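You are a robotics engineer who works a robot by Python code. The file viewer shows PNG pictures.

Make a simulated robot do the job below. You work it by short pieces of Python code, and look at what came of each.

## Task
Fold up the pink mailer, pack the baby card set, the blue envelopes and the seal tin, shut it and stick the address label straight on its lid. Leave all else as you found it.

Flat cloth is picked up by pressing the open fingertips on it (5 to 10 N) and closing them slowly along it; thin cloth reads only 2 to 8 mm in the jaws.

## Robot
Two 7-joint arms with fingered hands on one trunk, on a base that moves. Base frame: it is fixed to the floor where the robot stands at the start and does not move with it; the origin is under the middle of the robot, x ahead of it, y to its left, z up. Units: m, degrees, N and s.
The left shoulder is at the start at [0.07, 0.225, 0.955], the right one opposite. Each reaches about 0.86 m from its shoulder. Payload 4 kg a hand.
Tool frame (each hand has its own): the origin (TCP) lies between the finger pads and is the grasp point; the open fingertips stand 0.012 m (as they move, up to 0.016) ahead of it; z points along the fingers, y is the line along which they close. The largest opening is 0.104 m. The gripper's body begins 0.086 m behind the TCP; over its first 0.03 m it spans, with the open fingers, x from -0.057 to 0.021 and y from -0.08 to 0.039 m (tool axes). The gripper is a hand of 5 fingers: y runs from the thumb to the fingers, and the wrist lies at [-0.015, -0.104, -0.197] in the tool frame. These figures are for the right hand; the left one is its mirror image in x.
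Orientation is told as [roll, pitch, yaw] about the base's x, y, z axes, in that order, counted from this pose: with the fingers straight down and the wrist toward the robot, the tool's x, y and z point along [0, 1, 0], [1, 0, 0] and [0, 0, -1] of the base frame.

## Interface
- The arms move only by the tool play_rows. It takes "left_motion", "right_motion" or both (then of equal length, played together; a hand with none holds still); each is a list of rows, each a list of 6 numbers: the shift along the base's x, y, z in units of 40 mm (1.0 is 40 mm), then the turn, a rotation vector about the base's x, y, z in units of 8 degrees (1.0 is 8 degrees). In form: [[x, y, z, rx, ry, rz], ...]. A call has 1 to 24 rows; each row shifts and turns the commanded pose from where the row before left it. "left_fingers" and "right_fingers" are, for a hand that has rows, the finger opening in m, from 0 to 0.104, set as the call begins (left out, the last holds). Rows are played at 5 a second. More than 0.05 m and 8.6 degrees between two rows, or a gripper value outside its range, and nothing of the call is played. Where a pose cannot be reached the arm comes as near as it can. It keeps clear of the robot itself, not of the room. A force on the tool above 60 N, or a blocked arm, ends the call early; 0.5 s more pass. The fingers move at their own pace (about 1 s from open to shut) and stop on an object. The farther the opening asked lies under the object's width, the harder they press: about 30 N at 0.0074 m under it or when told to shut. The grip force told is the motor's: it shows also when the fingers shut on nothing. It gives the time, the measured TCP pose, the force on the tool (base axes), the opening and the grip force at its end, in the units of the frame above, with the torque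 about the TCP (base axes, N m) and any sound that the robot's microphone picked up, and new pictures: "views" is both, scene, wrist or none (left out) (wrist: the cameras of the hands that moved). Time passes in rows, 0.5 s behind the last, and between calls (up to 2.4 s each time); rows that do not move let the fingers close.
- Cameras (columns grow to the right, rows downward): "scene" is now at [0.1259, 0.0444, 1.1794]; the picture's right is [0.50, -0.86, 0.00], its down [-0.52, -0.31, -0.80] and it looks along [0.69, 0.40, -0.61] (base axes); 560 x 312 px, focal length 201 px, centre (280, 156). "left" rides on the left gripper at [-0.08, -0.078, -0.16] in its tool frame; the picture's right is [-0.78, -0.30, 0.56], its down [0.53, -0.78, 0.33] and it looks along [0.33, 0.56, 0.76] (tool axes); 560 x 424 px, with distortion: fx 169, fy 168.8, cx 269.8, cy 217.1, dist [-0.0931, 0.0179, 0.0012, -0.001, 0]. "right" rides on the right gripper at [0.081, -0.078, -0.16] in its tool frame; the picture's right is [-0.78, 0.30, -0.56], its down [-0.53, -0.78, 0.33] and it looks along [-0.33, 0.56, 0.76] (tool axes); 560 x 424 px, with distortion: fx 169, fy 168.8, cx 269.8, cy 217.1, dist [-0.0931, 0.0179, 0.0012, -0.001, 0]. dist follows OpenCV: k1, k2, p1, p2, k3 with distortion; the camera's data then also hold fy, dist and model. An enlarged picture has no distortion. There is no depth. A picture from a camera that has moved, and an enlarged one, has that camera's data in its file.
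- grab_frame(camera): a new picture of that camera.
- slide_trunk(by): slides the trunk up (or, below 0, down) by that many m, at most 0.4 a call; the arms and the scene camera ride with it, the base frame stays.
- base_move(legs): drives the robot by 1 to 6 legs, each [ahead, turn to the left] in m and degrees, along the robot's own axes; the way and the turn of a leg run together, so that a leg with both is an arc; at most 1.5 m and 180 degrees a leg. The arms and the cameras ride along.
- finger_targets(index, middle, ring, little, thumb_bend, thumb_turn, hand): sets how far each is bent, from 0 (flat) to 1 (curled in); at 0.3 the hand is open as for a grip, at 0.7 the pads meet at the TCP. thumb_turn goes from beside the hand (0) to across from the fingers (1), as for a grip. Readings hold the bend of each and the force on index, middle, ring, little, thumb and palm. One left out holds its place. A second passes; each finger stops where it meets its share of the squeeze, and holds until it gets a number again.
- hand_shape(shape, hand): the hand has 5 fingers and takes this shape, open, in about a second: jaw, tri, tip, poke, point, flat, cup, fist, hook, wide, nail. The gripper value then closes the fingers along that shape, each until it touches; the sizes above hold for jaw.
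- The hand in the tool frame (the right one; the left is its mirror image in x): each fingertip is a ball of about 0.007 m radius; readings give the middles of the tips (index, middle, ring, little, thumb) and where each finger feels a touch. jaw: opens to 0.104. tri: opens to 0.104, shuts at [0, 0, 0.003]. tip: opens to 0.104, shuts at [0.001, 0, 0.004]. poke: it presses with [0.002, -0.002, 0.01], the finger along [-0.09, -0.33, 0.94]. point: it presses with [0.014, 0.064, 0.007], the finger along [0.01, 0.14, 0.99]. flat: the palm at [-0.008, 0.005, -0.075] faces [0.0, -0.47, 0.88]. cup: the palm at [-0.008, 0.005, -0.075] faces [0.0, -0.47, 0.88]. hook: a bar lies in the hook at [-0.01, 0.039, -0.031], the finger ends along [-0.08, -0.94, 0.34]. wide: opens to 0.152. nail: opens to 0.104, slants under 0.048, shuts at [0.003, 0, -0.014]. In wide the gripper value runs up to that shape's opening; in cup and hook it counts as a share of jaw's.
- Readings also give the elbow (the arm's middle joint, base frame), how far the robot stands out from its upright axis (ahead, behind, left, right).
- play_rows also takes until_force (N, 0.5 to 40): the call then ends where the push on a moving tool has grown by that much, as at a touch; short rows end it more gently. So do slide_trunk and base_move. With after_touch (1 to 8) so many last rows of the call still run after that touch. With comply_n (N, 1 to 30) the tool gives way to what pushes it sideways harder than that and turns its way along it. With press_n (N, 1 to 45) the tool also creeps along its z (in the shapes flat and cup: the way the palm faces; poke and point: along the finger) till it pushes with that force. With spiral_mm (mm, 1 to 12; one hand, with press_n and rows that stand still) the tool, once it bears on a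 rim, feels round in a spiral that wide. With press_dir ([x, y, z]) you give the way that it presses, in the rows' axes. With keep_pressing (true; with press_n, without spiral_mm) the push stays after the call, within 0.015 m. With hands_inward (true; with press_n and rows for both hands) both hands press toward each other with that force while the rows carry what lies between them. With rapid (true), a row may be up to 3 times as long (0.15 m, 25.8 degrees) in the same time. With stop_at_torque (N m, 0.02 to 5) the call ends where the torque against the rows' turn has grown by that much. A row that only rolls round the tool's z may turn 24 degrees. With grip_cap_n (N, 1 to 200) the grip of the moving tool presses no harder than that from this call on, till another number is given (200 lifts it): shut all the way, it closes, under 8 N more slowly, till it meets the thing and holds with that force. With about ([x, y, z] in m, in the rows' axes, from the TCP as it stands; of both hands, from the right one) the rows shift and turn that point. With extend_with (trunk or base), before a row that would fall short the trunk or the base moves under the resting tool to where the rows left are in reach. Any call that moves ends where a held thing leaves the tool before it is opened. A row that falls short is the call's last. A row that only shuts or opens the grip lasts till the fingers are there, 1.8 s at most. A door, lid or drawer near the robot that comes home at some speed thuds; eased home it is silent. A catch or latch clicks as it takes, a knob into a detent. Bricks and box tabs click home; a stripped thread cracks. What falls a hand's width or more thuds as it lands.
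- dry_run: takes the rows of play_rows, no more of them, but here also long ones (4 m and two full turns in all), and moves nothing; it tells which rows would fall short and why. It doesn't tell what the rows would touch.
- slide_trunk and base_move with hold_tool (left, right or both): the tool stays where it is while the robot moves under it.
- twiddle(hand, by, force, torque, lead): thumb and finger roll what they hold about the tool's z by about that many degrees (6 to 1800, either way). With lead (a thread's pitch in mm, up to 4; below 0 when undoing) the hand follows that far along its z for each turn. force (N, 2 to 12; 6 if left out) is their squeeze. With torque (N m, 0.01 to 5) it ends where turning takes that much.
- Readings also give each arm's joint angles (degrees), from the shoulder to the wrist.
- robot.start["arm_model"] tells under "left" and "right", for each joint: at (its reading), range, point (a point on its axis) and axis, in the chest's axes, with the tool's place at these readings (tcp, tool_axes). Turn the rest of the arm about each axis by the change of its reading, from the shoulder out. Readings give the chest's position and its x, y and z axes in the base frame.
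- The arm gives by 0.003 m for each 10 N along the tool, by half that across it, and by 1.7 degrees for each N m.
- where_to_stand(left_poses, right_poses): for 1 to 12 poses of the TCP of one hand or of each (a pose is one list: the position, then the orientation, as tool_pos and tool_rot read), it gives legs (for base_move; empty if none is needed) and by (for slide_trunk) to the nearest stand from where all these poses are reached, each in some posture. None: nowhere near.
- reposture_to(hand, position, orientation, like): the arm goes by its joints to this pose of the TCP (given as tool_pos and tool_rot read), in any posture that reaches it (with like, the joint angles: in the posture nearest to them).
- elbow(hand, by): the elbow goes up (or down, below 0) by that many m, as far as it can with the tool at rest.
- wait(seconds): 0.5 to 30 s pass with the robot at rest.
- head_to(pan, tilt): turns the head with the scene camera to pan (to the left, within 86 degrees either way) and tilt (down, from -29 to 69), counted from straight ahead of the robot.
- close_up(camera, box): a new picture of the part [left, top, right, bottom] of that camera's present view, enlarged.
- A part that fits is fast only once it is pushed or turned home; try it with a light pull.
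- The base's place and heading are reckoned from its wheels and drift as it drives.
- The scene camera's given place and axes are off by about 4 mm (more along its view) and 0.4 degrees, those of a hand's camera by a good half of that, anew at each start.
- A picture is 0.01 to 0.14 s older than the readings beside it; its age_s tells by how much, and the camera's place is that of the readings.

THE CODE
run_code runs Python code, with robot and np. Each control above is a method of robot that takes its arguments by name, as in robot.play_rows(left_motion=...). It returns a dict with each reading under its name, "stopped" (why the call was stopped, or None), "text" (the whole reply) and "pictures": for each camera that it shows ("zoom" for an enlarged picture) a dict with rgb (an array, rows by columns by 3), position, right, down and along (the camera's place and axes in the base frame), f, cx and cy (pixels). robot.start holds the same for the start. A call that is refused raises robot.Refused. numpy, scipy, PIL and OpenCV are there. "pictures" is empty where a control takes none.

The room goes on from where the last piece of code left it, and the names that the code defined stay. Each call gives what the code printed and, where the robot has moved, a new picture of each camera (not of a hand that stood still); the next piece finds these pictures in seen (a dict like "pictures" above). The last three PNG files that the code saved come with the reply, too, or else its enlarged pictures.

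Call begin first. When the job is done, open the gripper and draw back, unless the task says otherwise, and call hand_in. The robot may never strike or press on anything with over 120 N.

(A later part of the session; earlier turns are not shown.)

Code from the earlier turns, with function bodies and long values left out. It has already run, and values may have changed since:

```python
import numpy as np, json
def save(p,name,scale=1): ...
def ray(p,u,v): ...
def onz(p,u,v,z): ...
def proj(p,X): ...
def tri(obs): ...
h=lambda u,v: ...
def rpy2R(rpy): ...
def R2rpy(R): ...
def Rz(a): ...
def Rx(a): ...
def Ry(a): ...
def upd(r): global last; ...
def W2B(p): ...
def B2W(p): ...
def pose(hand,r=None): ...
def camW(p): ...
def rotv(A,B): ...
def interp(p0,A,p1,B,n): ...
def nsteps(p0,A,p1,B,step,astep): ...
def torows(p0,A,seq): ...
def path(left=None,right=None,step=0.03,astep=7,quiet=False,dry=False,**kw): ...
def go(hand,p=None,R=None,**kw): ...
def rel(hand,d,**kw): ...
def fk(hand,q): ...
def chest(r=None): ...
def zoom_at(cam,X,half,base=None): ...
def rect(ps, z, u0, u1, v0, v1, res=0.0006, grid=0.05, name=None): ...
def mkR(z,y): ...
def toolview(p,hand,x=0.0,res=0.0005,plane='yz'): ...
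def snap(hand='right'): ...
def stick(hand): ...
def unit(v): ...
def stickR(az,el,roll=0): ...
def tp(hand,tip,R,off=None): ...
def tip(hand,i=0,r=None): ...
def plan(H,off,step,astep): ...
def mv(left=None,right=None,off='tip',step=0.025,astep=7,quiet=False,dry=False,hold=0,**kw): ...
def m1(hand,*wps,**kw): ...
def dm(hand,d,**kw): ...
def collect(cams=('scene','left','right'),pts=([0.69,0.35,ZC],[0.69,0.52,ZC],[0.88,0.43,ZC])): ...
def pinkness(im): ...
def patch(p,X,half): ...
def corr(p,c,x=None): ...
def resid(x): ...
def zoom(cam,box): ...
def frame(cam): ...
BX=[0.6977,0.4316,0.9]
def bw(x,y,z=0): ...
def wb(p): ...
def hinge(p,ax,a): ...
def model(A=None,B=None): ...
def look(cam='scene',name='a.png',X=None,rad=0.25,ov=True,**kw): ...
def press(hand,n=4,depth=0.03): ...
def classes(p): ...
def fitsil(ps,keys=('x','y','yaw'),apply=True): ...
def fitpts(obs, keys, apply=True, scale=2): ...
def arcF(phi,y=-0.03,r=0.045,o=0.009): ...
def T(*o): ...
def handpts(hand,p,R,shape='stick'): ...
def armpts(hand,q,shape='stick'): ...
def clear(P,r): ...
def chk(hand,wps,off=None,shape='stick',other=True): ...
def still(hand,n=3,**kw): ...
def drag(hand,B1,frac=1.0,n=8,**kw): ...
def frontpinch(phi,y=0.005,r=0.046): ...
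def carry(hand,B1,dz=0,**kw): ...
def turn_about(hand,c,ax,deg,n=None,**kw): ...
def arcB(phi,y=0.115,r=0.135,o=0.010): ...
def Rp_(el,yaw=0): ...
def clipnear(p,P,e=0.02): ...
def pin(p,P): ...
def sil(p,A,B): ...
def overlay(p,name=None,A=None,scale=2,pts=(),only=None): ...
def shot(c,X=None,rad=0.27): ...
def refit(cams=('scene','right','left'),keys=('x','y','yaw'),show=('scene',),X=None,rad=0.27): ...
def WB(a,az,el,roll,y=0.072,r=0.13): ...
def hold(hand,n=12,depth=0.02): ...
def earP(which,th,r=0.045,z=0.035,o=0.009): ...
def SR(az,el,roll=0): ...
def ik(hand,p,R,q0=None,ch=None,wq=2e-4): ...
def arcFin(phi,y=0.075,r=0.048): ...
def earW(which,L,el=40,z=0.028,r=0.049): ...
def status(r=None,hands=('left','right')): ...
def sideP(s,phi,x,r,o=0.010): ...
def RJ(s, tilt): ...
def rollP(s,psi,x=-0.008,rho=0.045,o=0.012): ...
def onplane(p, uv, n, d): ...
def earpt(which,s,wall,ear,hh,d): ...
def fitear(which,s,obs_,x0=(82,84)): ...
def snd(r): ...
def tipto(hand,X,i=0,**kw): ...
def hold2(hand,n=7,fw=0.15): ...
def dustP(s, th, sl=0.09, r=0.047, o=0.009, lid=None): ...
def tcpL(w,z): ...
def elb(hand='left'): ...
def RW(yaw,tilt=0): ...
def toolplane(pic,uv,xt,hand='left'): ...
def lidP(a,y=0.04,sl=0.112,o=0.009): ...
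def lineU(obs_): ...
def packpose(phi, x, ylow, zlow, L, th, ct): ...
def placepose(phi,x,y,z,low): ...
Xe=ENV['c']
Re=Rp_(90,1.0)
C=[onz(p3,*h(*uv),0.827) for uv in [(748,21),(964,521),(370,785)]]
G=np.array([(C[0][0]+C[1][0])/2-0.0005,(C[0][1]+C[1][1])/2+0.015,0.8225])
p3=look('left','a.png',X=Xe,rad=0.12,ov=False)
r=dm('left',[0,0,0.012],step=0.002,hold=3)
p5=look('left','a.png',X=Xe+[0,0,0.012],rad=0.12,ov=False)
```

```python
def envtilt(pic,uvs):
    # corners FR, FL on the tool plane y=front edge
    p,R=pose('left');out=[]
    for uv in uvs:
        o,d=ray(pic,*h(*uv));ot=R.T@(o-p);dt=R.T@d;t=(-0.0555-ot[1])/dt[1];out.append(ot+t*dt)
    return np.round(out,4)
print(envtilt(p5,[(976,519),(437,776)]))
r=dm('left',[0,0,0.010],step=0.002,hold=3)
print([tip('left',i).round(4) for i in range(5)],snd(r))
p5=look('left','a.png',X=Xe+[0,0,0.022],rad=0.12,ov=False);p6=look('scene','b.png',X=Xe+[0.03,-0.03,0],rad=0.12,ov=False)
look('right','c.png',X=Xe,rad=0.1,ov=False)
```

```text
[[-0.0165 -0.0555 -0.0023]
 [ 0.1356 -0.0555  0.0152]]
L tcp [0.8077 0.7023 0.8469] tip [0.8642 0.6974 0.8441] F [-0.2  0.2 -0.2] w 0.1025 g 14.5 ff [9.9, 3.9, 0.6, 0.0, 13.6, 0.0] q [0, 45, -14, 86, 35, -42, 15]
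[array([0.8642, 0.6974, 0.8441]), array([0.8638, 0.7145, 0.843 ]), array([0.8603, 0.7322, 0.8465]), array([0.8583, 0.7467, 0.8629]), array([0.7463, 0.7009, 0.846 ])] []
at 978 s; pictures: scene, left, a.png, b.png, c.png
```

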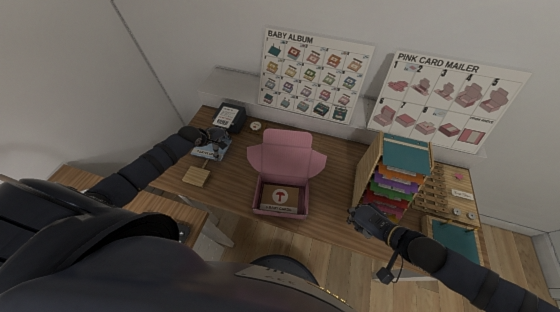

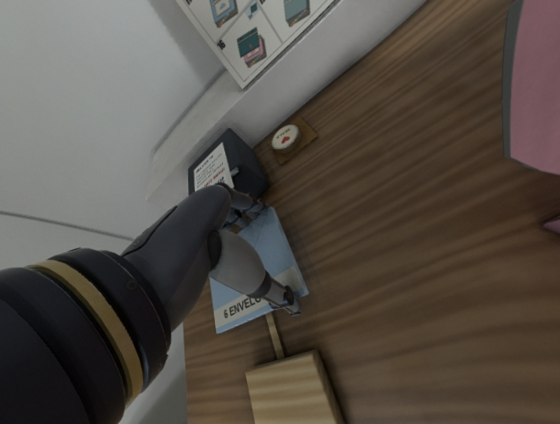

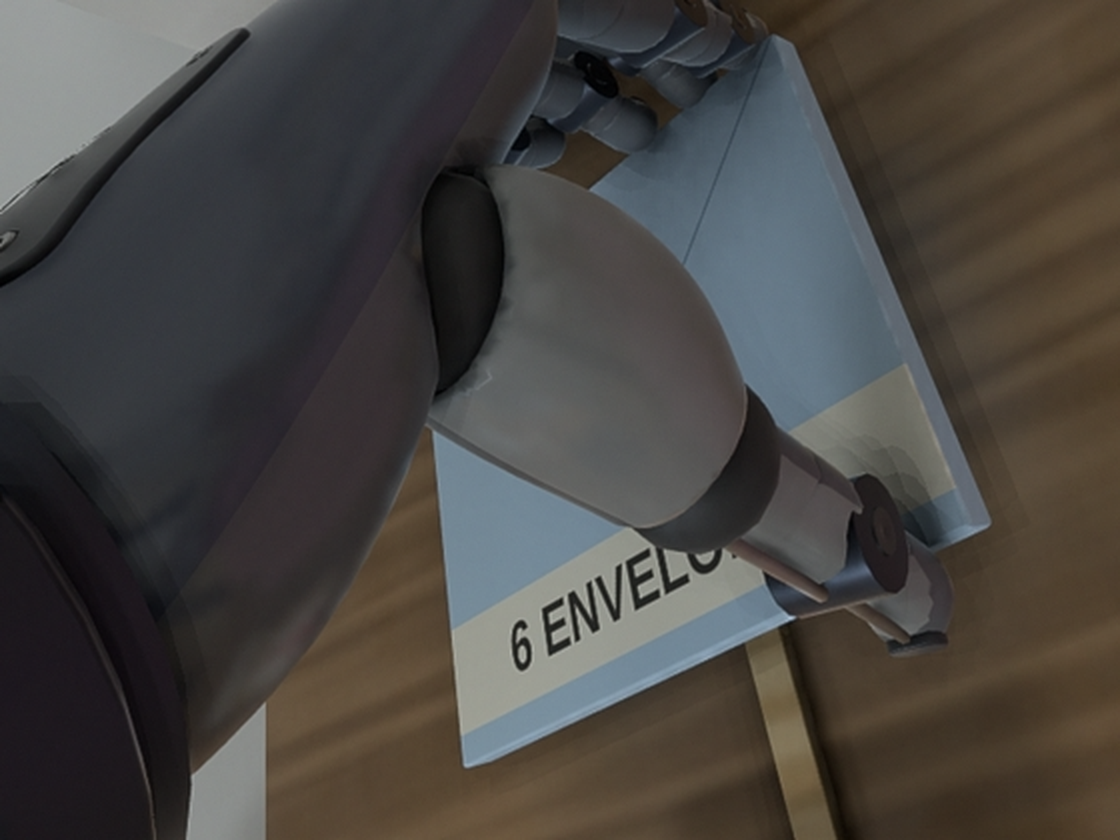

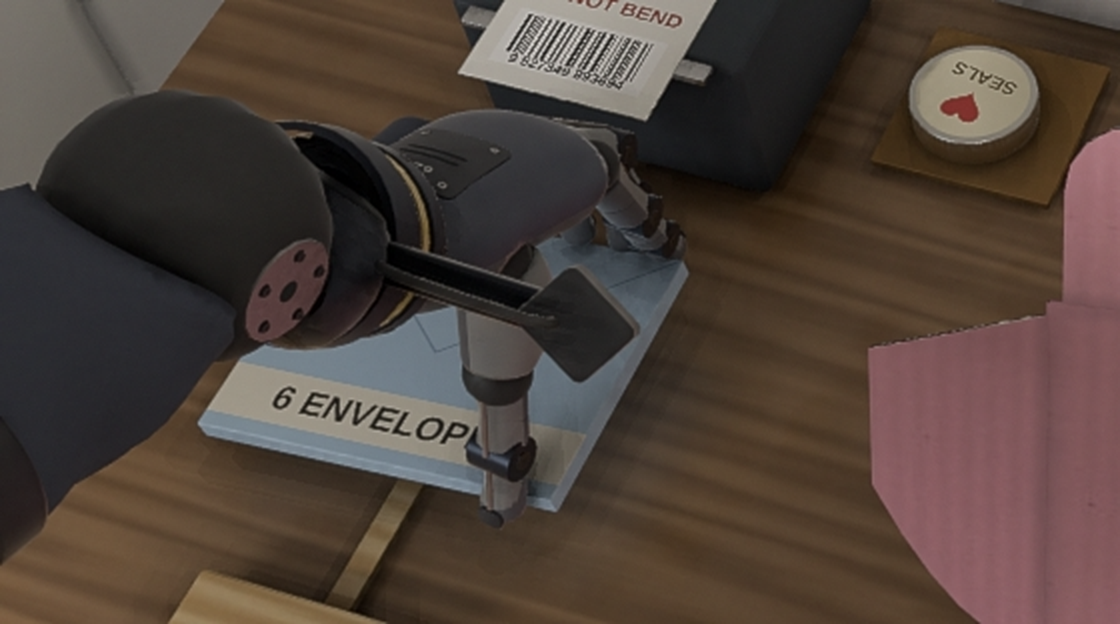

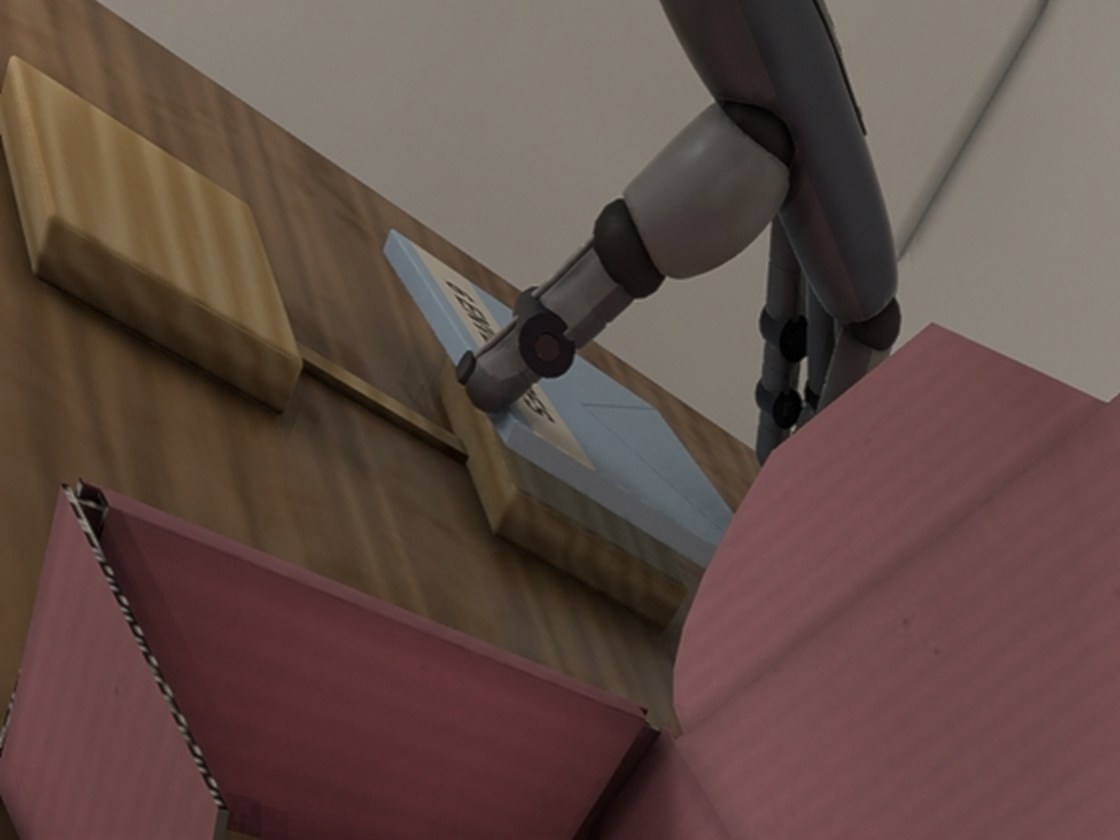

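```python
p,R=pose('left');tps=[tip('left',i).round(4) for i in range(5)]
r=dm('left',[0,0,-0.020],step=0.004,until_force=2.0)
r=still('left',4,left_fingers=0.122);print(snd(r))
print('BR',T((p5,772,35),(p6,684,260)),'FR',T((p5,974,517),(p6,551,502)),'FL',T((p5,465,763),(p6,199,421)),tps)
p7=look('left','a.png',X=Xe,rad=0.12,ov=False);p8=look('scene','b.png',X=Xe+[0.03,-0.03,0],rad=0.12,ov=False)
```

```text
L tcp [0.8088 0.6999 0.8368] tip [0.8645 0.6948 0.8337] F [ 0.4  0.6 -0.2] w 0.1024 g 0.1 ff [0.0, 0.0, 0.0, 0.1, 0.0, 0.0] q [1, 44, -15, 85, 35, -41, 15]
  >> stopped in row 4 (left hand): the held thing left the tool; the commanded pose is now the measured one ['stopped in row 4 (left hand): the held thing left the tool; the commanded pose is now the measured one']
L tcp [0.8076 0.701  0.8368] tip [0.8759 0.6971 0.8398] F [-0.1 -0.   0.2] w 0.1232 g 0.2 ff [0.1, 0.0, 0.0, 0.0, 0.0, 0.0] q [1, 44, -15, 85, 35, -41, 15]
[]
BR (array([0.8577, 0.686 , 0.8483]), [0.0002, 0.0002]) FR (array([0.7542, 0.6878, 0.8374]), [0.0013, 0.0013]) FL (array([0.75  , 0.8331, 0.8237]), [0.0001, 0.0001]) [array([0.8642, 0.6974, 0.8441]), array([0.8638, 0.7145, 0.843 ]), array([0.8603, 0.7322, 0.8465]), array([0.8583, 0.7467, 0.8629]), array([0.7463, 0.7009, 0.846 ])]
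at 981 s; pictures: scene, left, a.png, b.png
```

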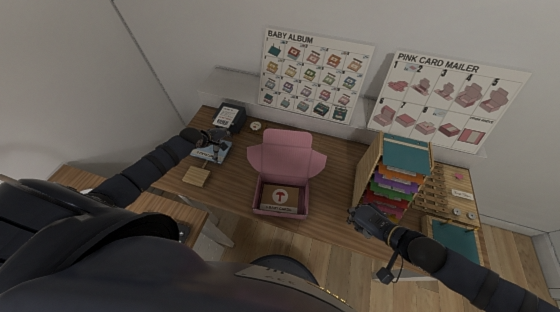

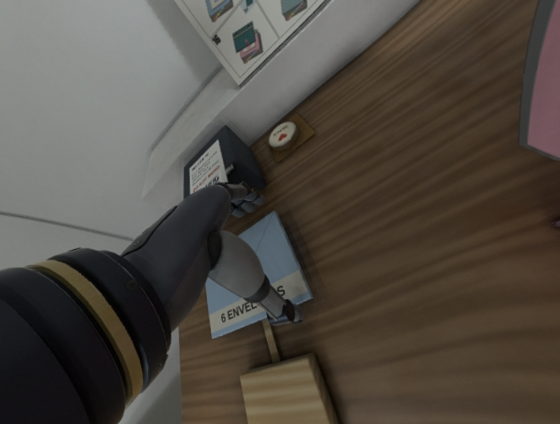

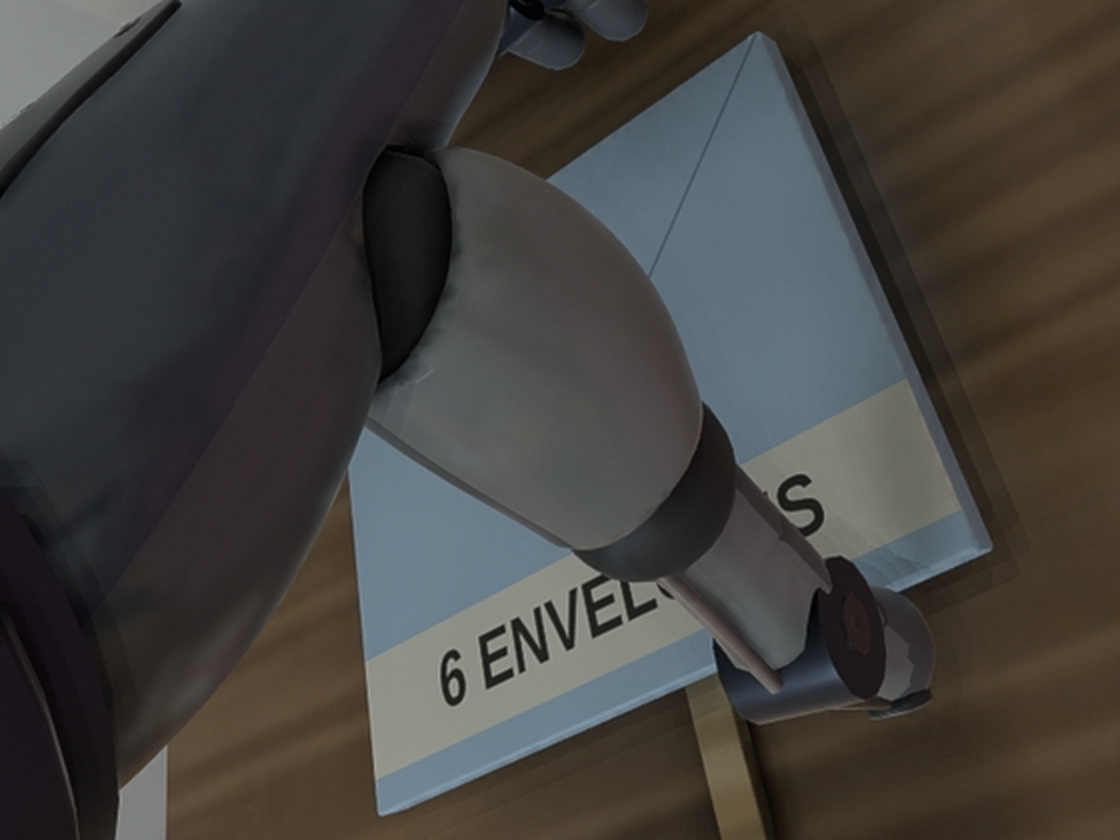

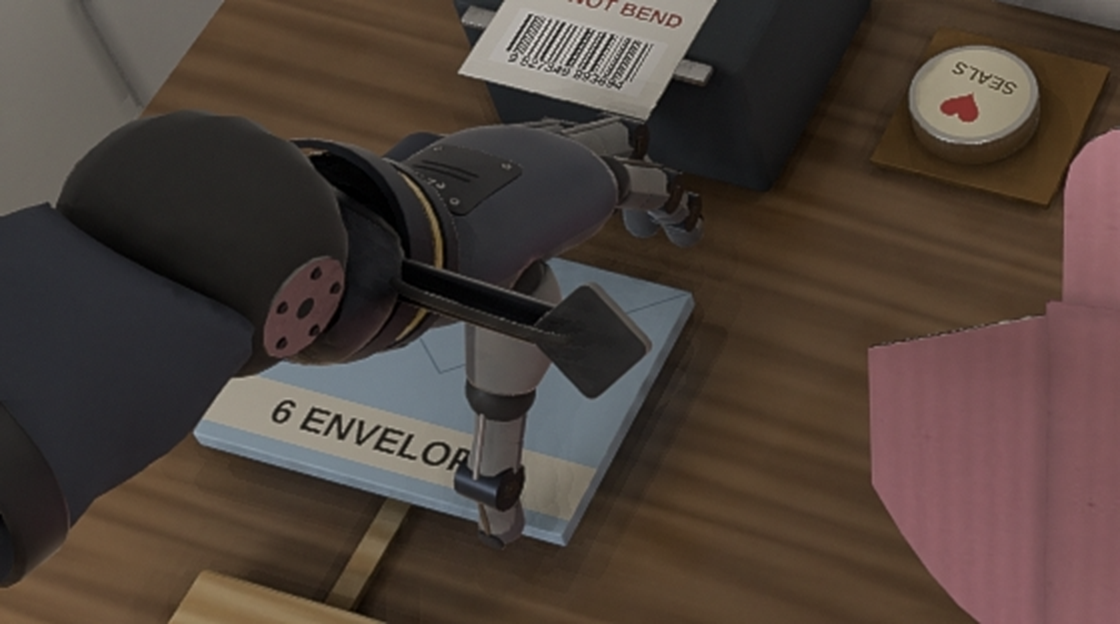

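```python
dm('left',[0,0,0.01],step=0.01,quiet=True)
m1('left',(np.array([0.77,0.705,0.87]),Re),(np.array([0.72,0.72,0.90]),Re),off='tcp',step=0.02,quiet=True)
upd(robot.hand_shape(shape='jaw',hand='left'))
Rq=Rp_(45,1.5)
W=[(np.array([0.715,0.735,0.875]),Rq),(np.array([0.765,0.735,0.823]),Rq),(np.array([0.765,0.735,0.93]),Rq),(np.array([0.63,0.62,0.97]),Rq),(bw(-0.02,0,0.16),Rp_(45,BX[2])),(bw(-0.015,0,0.085),Rp_(45,BX[2]))]
chk('left',W,off=np.zeros(3),shape='x')
m1('left',*W,off='tcp',dry=True,step=0.06,astep=10)
```

```text
[0.715 0.735 0.875] [-33, 33, 6, 87, 25, 24, 10] err 0.000 0.0 {} other 0.458
[0.765 0.735 0.823] [-17, 32, -3, 69, 22, 29, 12] err 0.000 0.0 {'table': (0.036, 16), 'goods': (-0.004, 16)} other 0.457
[0.765 0.735 0.93 ] [-29, 34, 10, 95, 24, 12, 12] err 0.000 0.0 {} other 0.447
[0.63 0.62 0.97] [-54, 14, 13, 122, 18, 12, 2] err 0.000 0.0 {} other 0.381
[0.667 0.394 0.962] [-46, -22, -15, 116, 35, 18, -58] err 0.000 0.0 {} other 0.124
[0.672 0.395 0.886] [-38, -16, -13, 100, 35, 28, -51] err 0.000 0.0 {} other 0.142
19 every row is in reach
left fingertips at the last pose, as now bent (base frame): [[0.812, -0.11, 0.925], [0.82, -0.095, 0.924], [0.825, -0.08, 0.928], [0.818, -0.059, 0.939], [0.738, -0.068, 0.842]]
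at 986 s; pictures: scene, left
```

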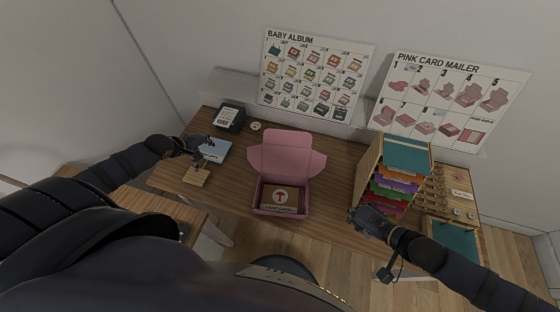

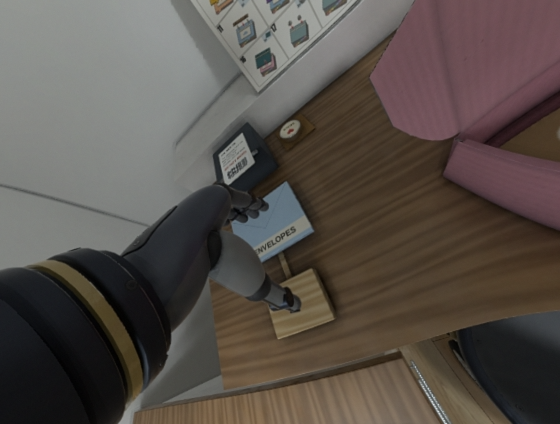

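```python
r=m1('left',(np.array([0.725,0.72,0.875]),Rq),off='tcp',left_fingers=0.03,grip_cap_n=30,hold=2)
print([tip('left',i).round(4) for i in range(5)],elb('left'))
Xg=np.array([0.74,0.73,0.83])
q1=look('right','a.png',X=Xg,rad=0.1,ov=False);q2=look('left','b.png',X=Xg+[0.02,0,0],rad=0.09,ov=False);q3=look('scene','c.png',X=Xg,rad=0.12,ov=False)
```

```text
L tcp [0.7259 0.7202 0.8737] tip [0.745  0.7145 0.8868] F [-0.2  0.   0.2] w 0.0311 g 0.1 ff [0.0, 0.0, 0.1, 0.0, 0.0, 0.0] q [-31, 29, 8, 88, 16, 22, 15]
[array([0.745 , 0.7145, 0.8868]), array([0.7452, 0.7313, 0.8876]), array([0.7413, 0.7471, 0.8906]), array([0.7348, 0.7626, 0.8991]), array([0.7116, 0.7194, 0.8552])] [0.249 0.689 1.106]
at 990 s; pictures: scene, left, a.png, b.png, c.png
```

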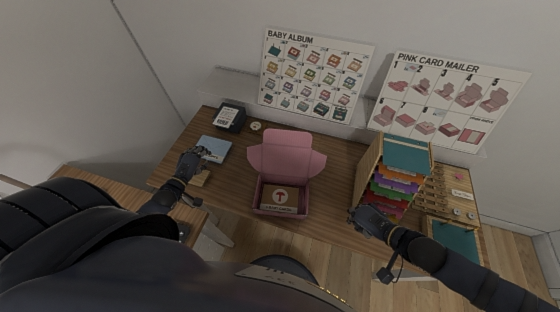

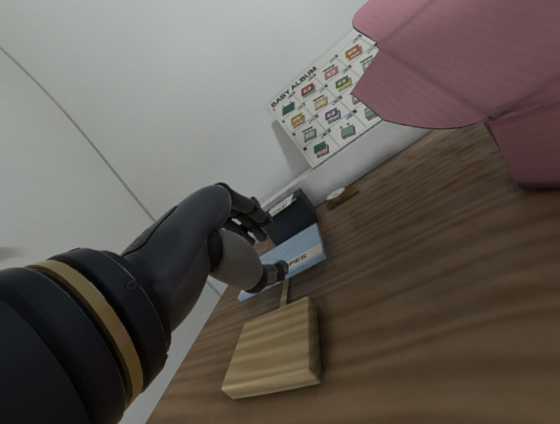

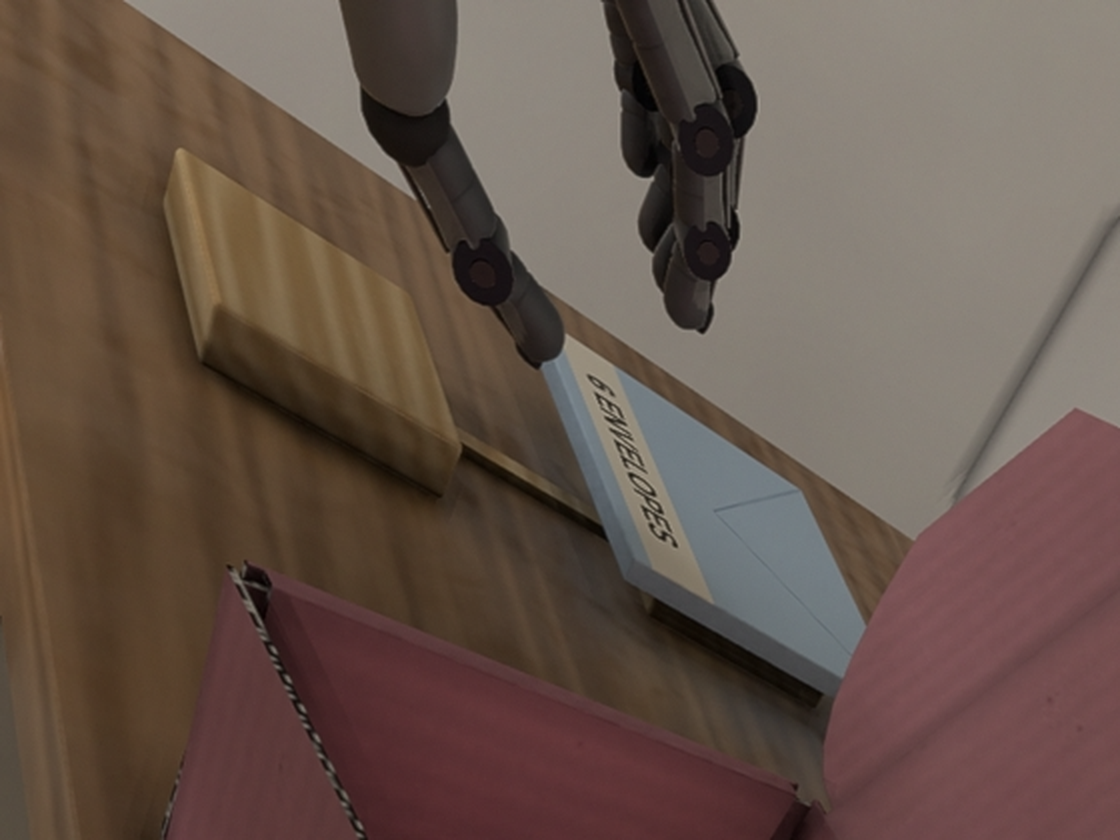

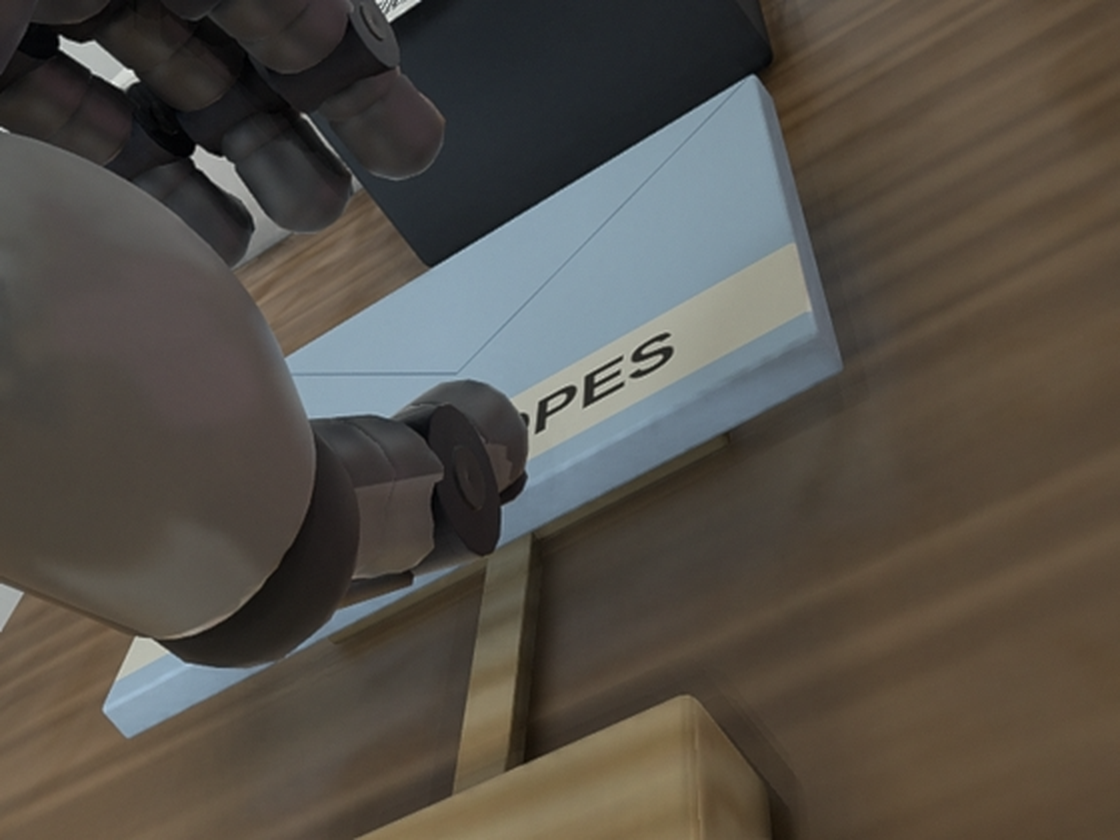

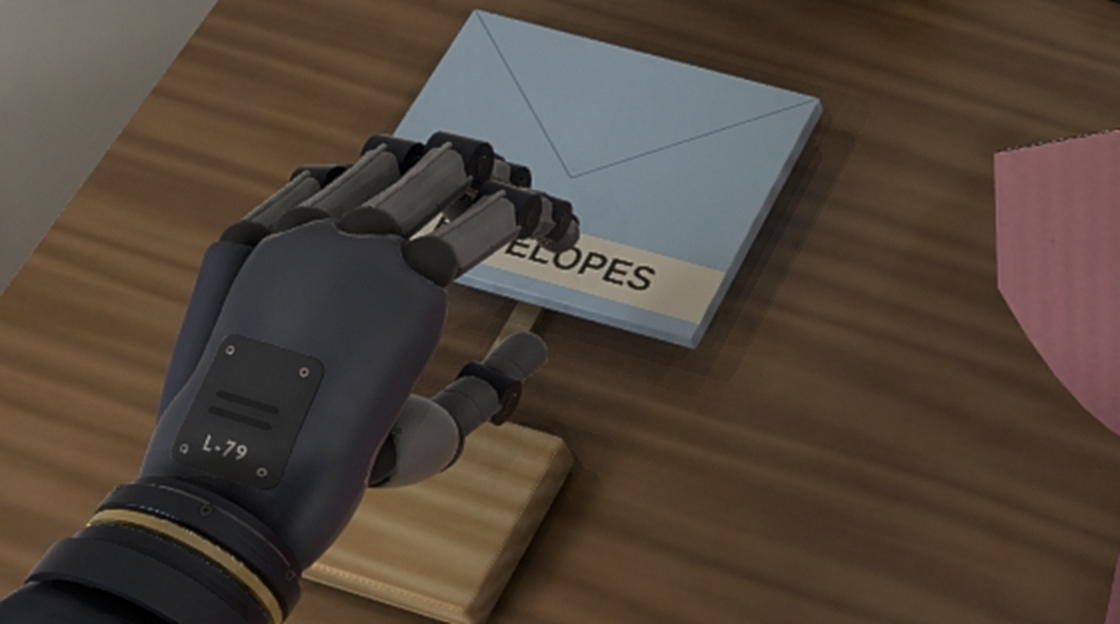

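```python
def onv(p,uv,v):
    o,d=ray(p,*h(*uv));return o+d*(v-o[1])/d[1]
print('tip',onv(q1,(541,338),0.7194).round(4))
print('IP disc',T((q1,483,272),(q2,468,479),(q3,510,403)))
print('MCP ball',onv(q1,(405,122),0.719).round(4),'thenar low',onv(q1,(360,90),0.72).round(4),onv(q1,(341,0),0.72).round(4))
print('idx tip',onv(q1,(688,305),0.7145).round(4),'DIP',T((q1,707,252),(q2,372,20)),'PIP',onv(q1,(706,143),0.706).round(4))
print('env FR top',T((q1,634,560),(q2,816,334),(q3,692,337)),'FR bot',T((q1,625,580),(q2,843,371),(q3,693,348)))
print('env BR',T((q2,750,75),(q3,818,98)),'FL',onz(q2,*h(104,708),0.827),'BL',T((q1,800,490),(q3,476,10)))
print('env riser FR bottom',onz(q2,*h(730,442),0.80),onz(q1,*h(646,613),0.80),'FL',onz(q2,*h(338,646),0.80),'BR',onz(q1,*h(818,703),0.80))
print('card riser BR top',T((q1,458,445),(q2,688,697),(q3,563,438)),'FR top',T((q1,216,307),(q3,468,610)),'bottoms',onz(q1,*h(441,495),0.8),onz(q1,*h(203,362),0.8))
print('strip',onz(q2,*h(538,535),0.80),onz(q2,*h(490,560),0.804),onz(q2,*h(527,533),0.804))
```

```text
tip [0.7117 0.7194 0.8544]
IP disc (array([0.6897, 0.7114, 0.8626]), [0.0003, 0.0007, 0.0006])
MCP ball [0.6625 0.719  0.8803] thenar low [0.6511 0.72   0.88  ] [0.6417 0.72   0.8942]
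idx tip [0.7433 0.7145 0.8863] DIP (array([0.7389, 0.7056, 0.9024]), [0.0002, 0.0002]) PIP [0.7276 0.706  0.9237]
env FR top (array([0.7483, 0.6847, 0.8261]), [0.0005, 0.0004, 0.0005]) FR bot (array([0.7479, 0.6851, 0.8193]), [0.0003, 0.0008, 0.001])
env BR (array([0.8584, 0.6886, 0.8265]), [0.0003, 0.0003]) FL [0.7434 0.8272 0.827 ] BL (array([0.8532, 0.8328, 0.8271]), [0.0005, 0.0005])
env riser FR bottom [0.7758 0.7146 0.8   ] [0.7726 0.7194 0.8   ] FL [0.7722 0.8026 0.8   ] BR [0.8456 0.7269 0.8   ]
card riser BR top (array([0.7   , 0.7122, 0.8185]), [0.0009, 0.0003, 0.0008]) FR top (array([0.6325, 0.7113, 0.8169]), [0.0006, 0.0006]) bottoms [0.7018 0.7192 0.8   ] [0.6334 0.7167 0.8   ]
strip [0.7762 0.7555 0.8   ] [0.7692 0.7625 0.804 ] [0.7717 0.7546 0.804 ]
at 990 s; pictures: none, as the robot has not moved
```

```python
p,R=pose('left');TO=R.T@(tip('left',4)-p);print(TO)
R48=Rp_(48,2.0)
r=m1('left',(np.array([0.725,0.742,0.84]),R48),(np.array([0.7335,0.742,0.820]),R48),off=TO,step=0.008,until_force=2,hold=2)
print([tip('left',i).round(4) for i in range(5)])
q1=look('right','a.png',X=Xg,rad=0.07,ov=False);q2=look('left','b.png',X=Xg+[0.02,0,0],rad=0.07,ov=False)
```

```text
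[-0.0005 -0.0232  0.0031]
L tcp [0.7479 0.7423 0.8367] tip [0.7677 0.737  0.8489] F [ 0.5 -0.3  0.3] w 0.0311 g 0.0 ff [0.1, 0.0, 0.0, 0.0, 0.2, 0.0] q [-23, 31, 3, 76, 16, 23, 18]
[array([0.7677, 0.737 , 0.8489]), array([0.7676, 0.7538, 0.8497]), array([0.7636, 0.7695, 0.8529]), array([0.7573, 0.785 , 0.8617]), array([0.7329, 0.7413, 0.8188])]
at 993 s; pictures: scene, left, a.png, b.png
```

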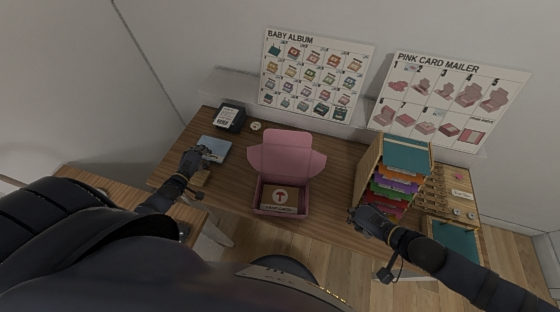

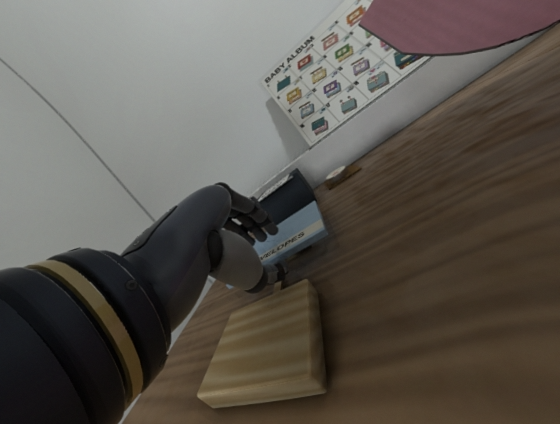

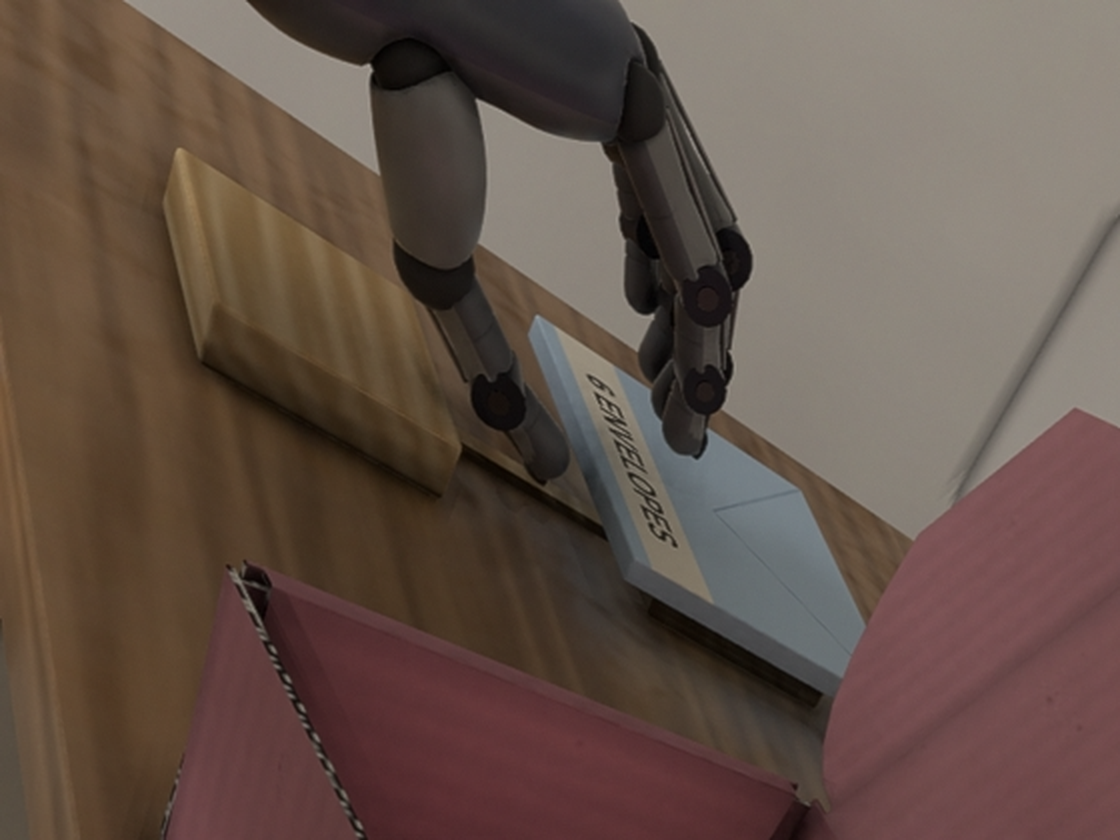

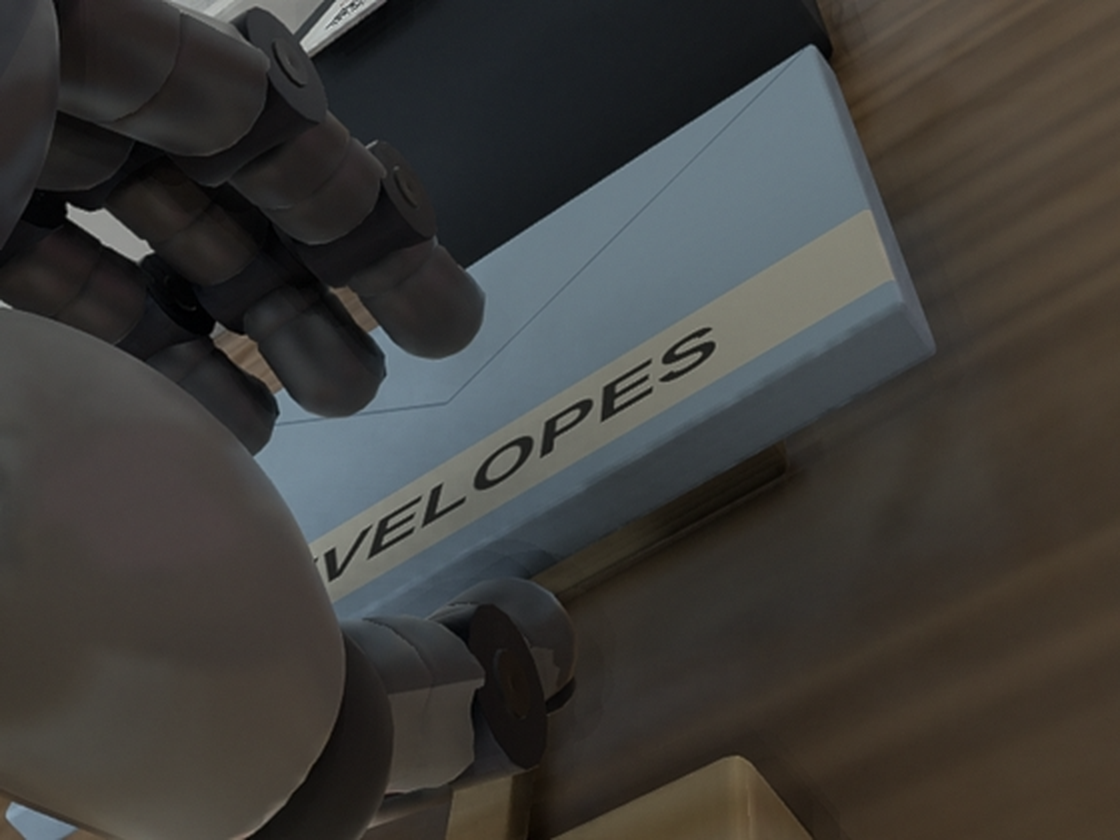

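```python
r=m1('left',(np.array([0.738,0.742,0.814]),R48),(np.array([0.743,0.742,0.811]),Rp_(47,2)),off=TO,step=0.002,astep=1.5,until_force=1.5,hold=2)
print(tip('left',4).round(4))
q1=look('right','a.png',X=Xg,rad=0.07,ov=False);q2=look('left','b.png',X=Xg+[0.02,0,0],rad=0.07,ov=False)
```

```text
L tcp [0.7583 0.7443 0.83  ] tip [0.778  0.739  0.8424] F [-0.1  0.3  0. ] w 0.0311 g 0.1 ff [0.0, 0.1, 0.0, 0.0, 0.0, 0.1] q [-20, 31, 2, 72, 15, 25, 18]
[0.7434 0.7433 0.812 ]
at 995 s; pictures: scene, left, a.png, b.png
```

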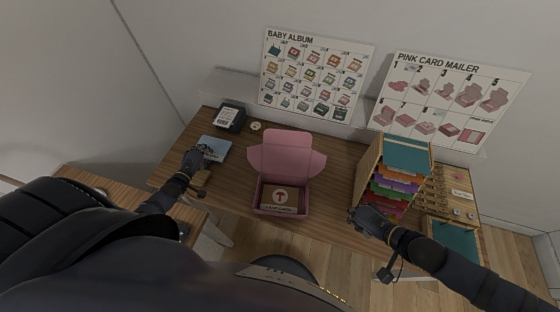

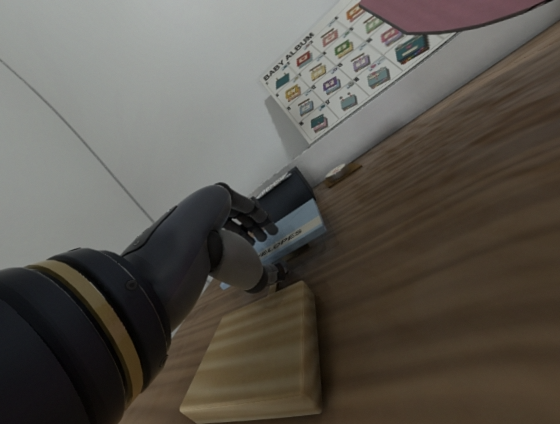

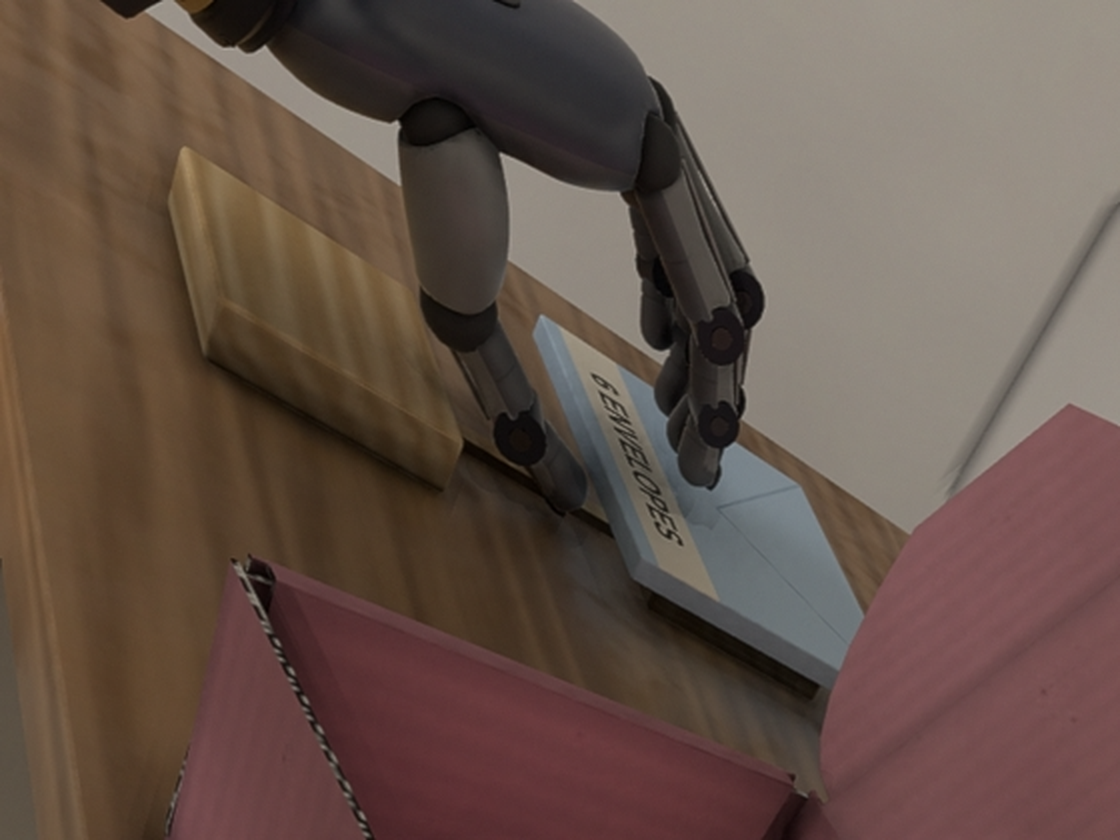

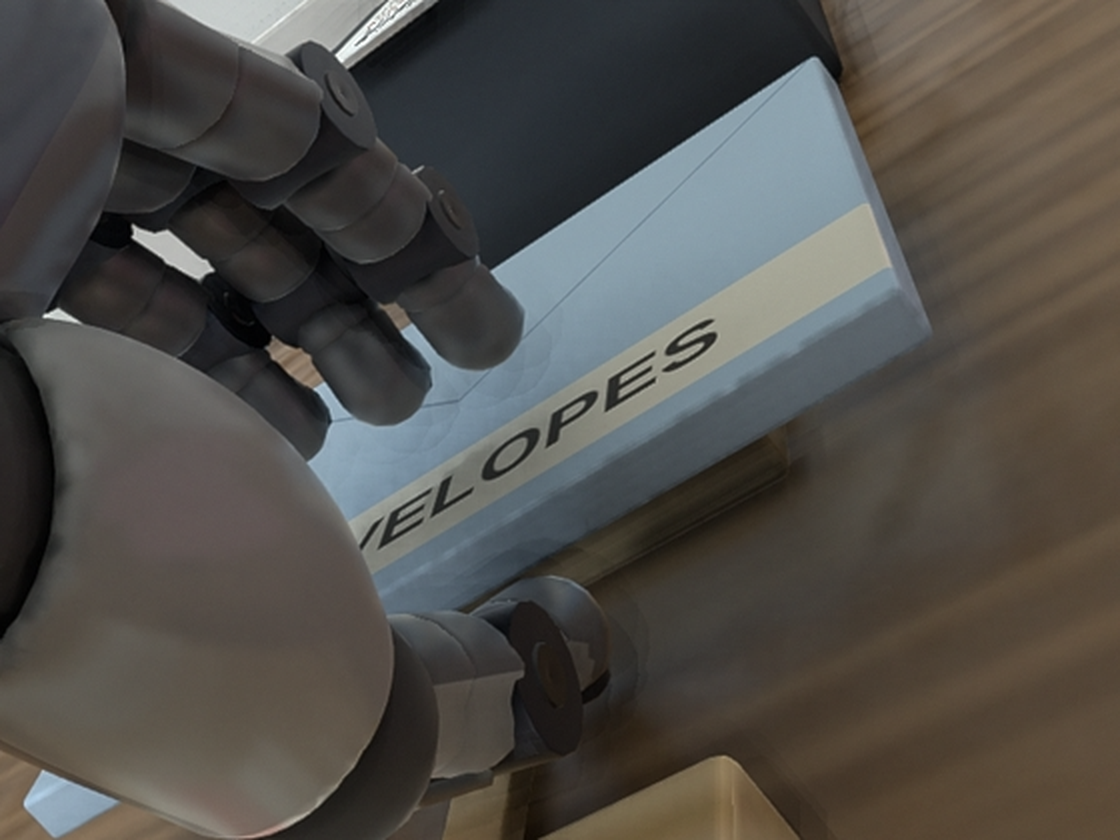

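```python
r=dm('left',[0,-0.001,-0.003],step=0.001,until_force=1.2,hold=1)
t=tip('left',4);print(t.round(4))
r=m1('left',(np.array([0.753,0.742,max(t[2],0.809)]),Rp_(43,2)),off=TO,step=0.002,astep=1.0,until_force=1.5,hold=2)
print([tip('left',i).round(4) for i in range(5)])
q1=look('right','a.png',X=Xg,rad=0.07,ov=False);q2=look('left','b.png',X=Xg+[0.02,0,0],rad=0.07,ov=False);q3=look('scene','c.png',X=Xg+[0.03,0,0],rad=0.12,ov=False)
```

```text
L tcp [0.758  0.7444 0.8273] tip [0.7776 0.7391 0.8397] F [0.2 0.4 0.4] w 0.031 g 0.0 ff [0.1, 0.1, 0.0, 0.0, 0.7, 0.0] q [-20, 31, 1, 72, 15, 25, 18]
[0.743  0.7435 0.8093]
L tcp [0.7657 0.7415 0.8262] tip [0.7843 0.736  0.8401] F [-0.5 -0.   0.5] w 0.031 g 0.1 ff [0.0, 0.0, 0.1, 0.0, 0.7, 0.0] q [-17, 29, 1, 67, 14, 32, 17]
[array([0.7843, 0.736 , 0.8401]), array([0.7842, 0.7528, 0.8409]), array([0.78  , 0.7685, 0.8438]), array([0.773, 0.784, 0.852]), array([0.7522, 0.7405, 0.8071])]
at 998 s; pictures: scene, left, a.png, b.png, c.png
```

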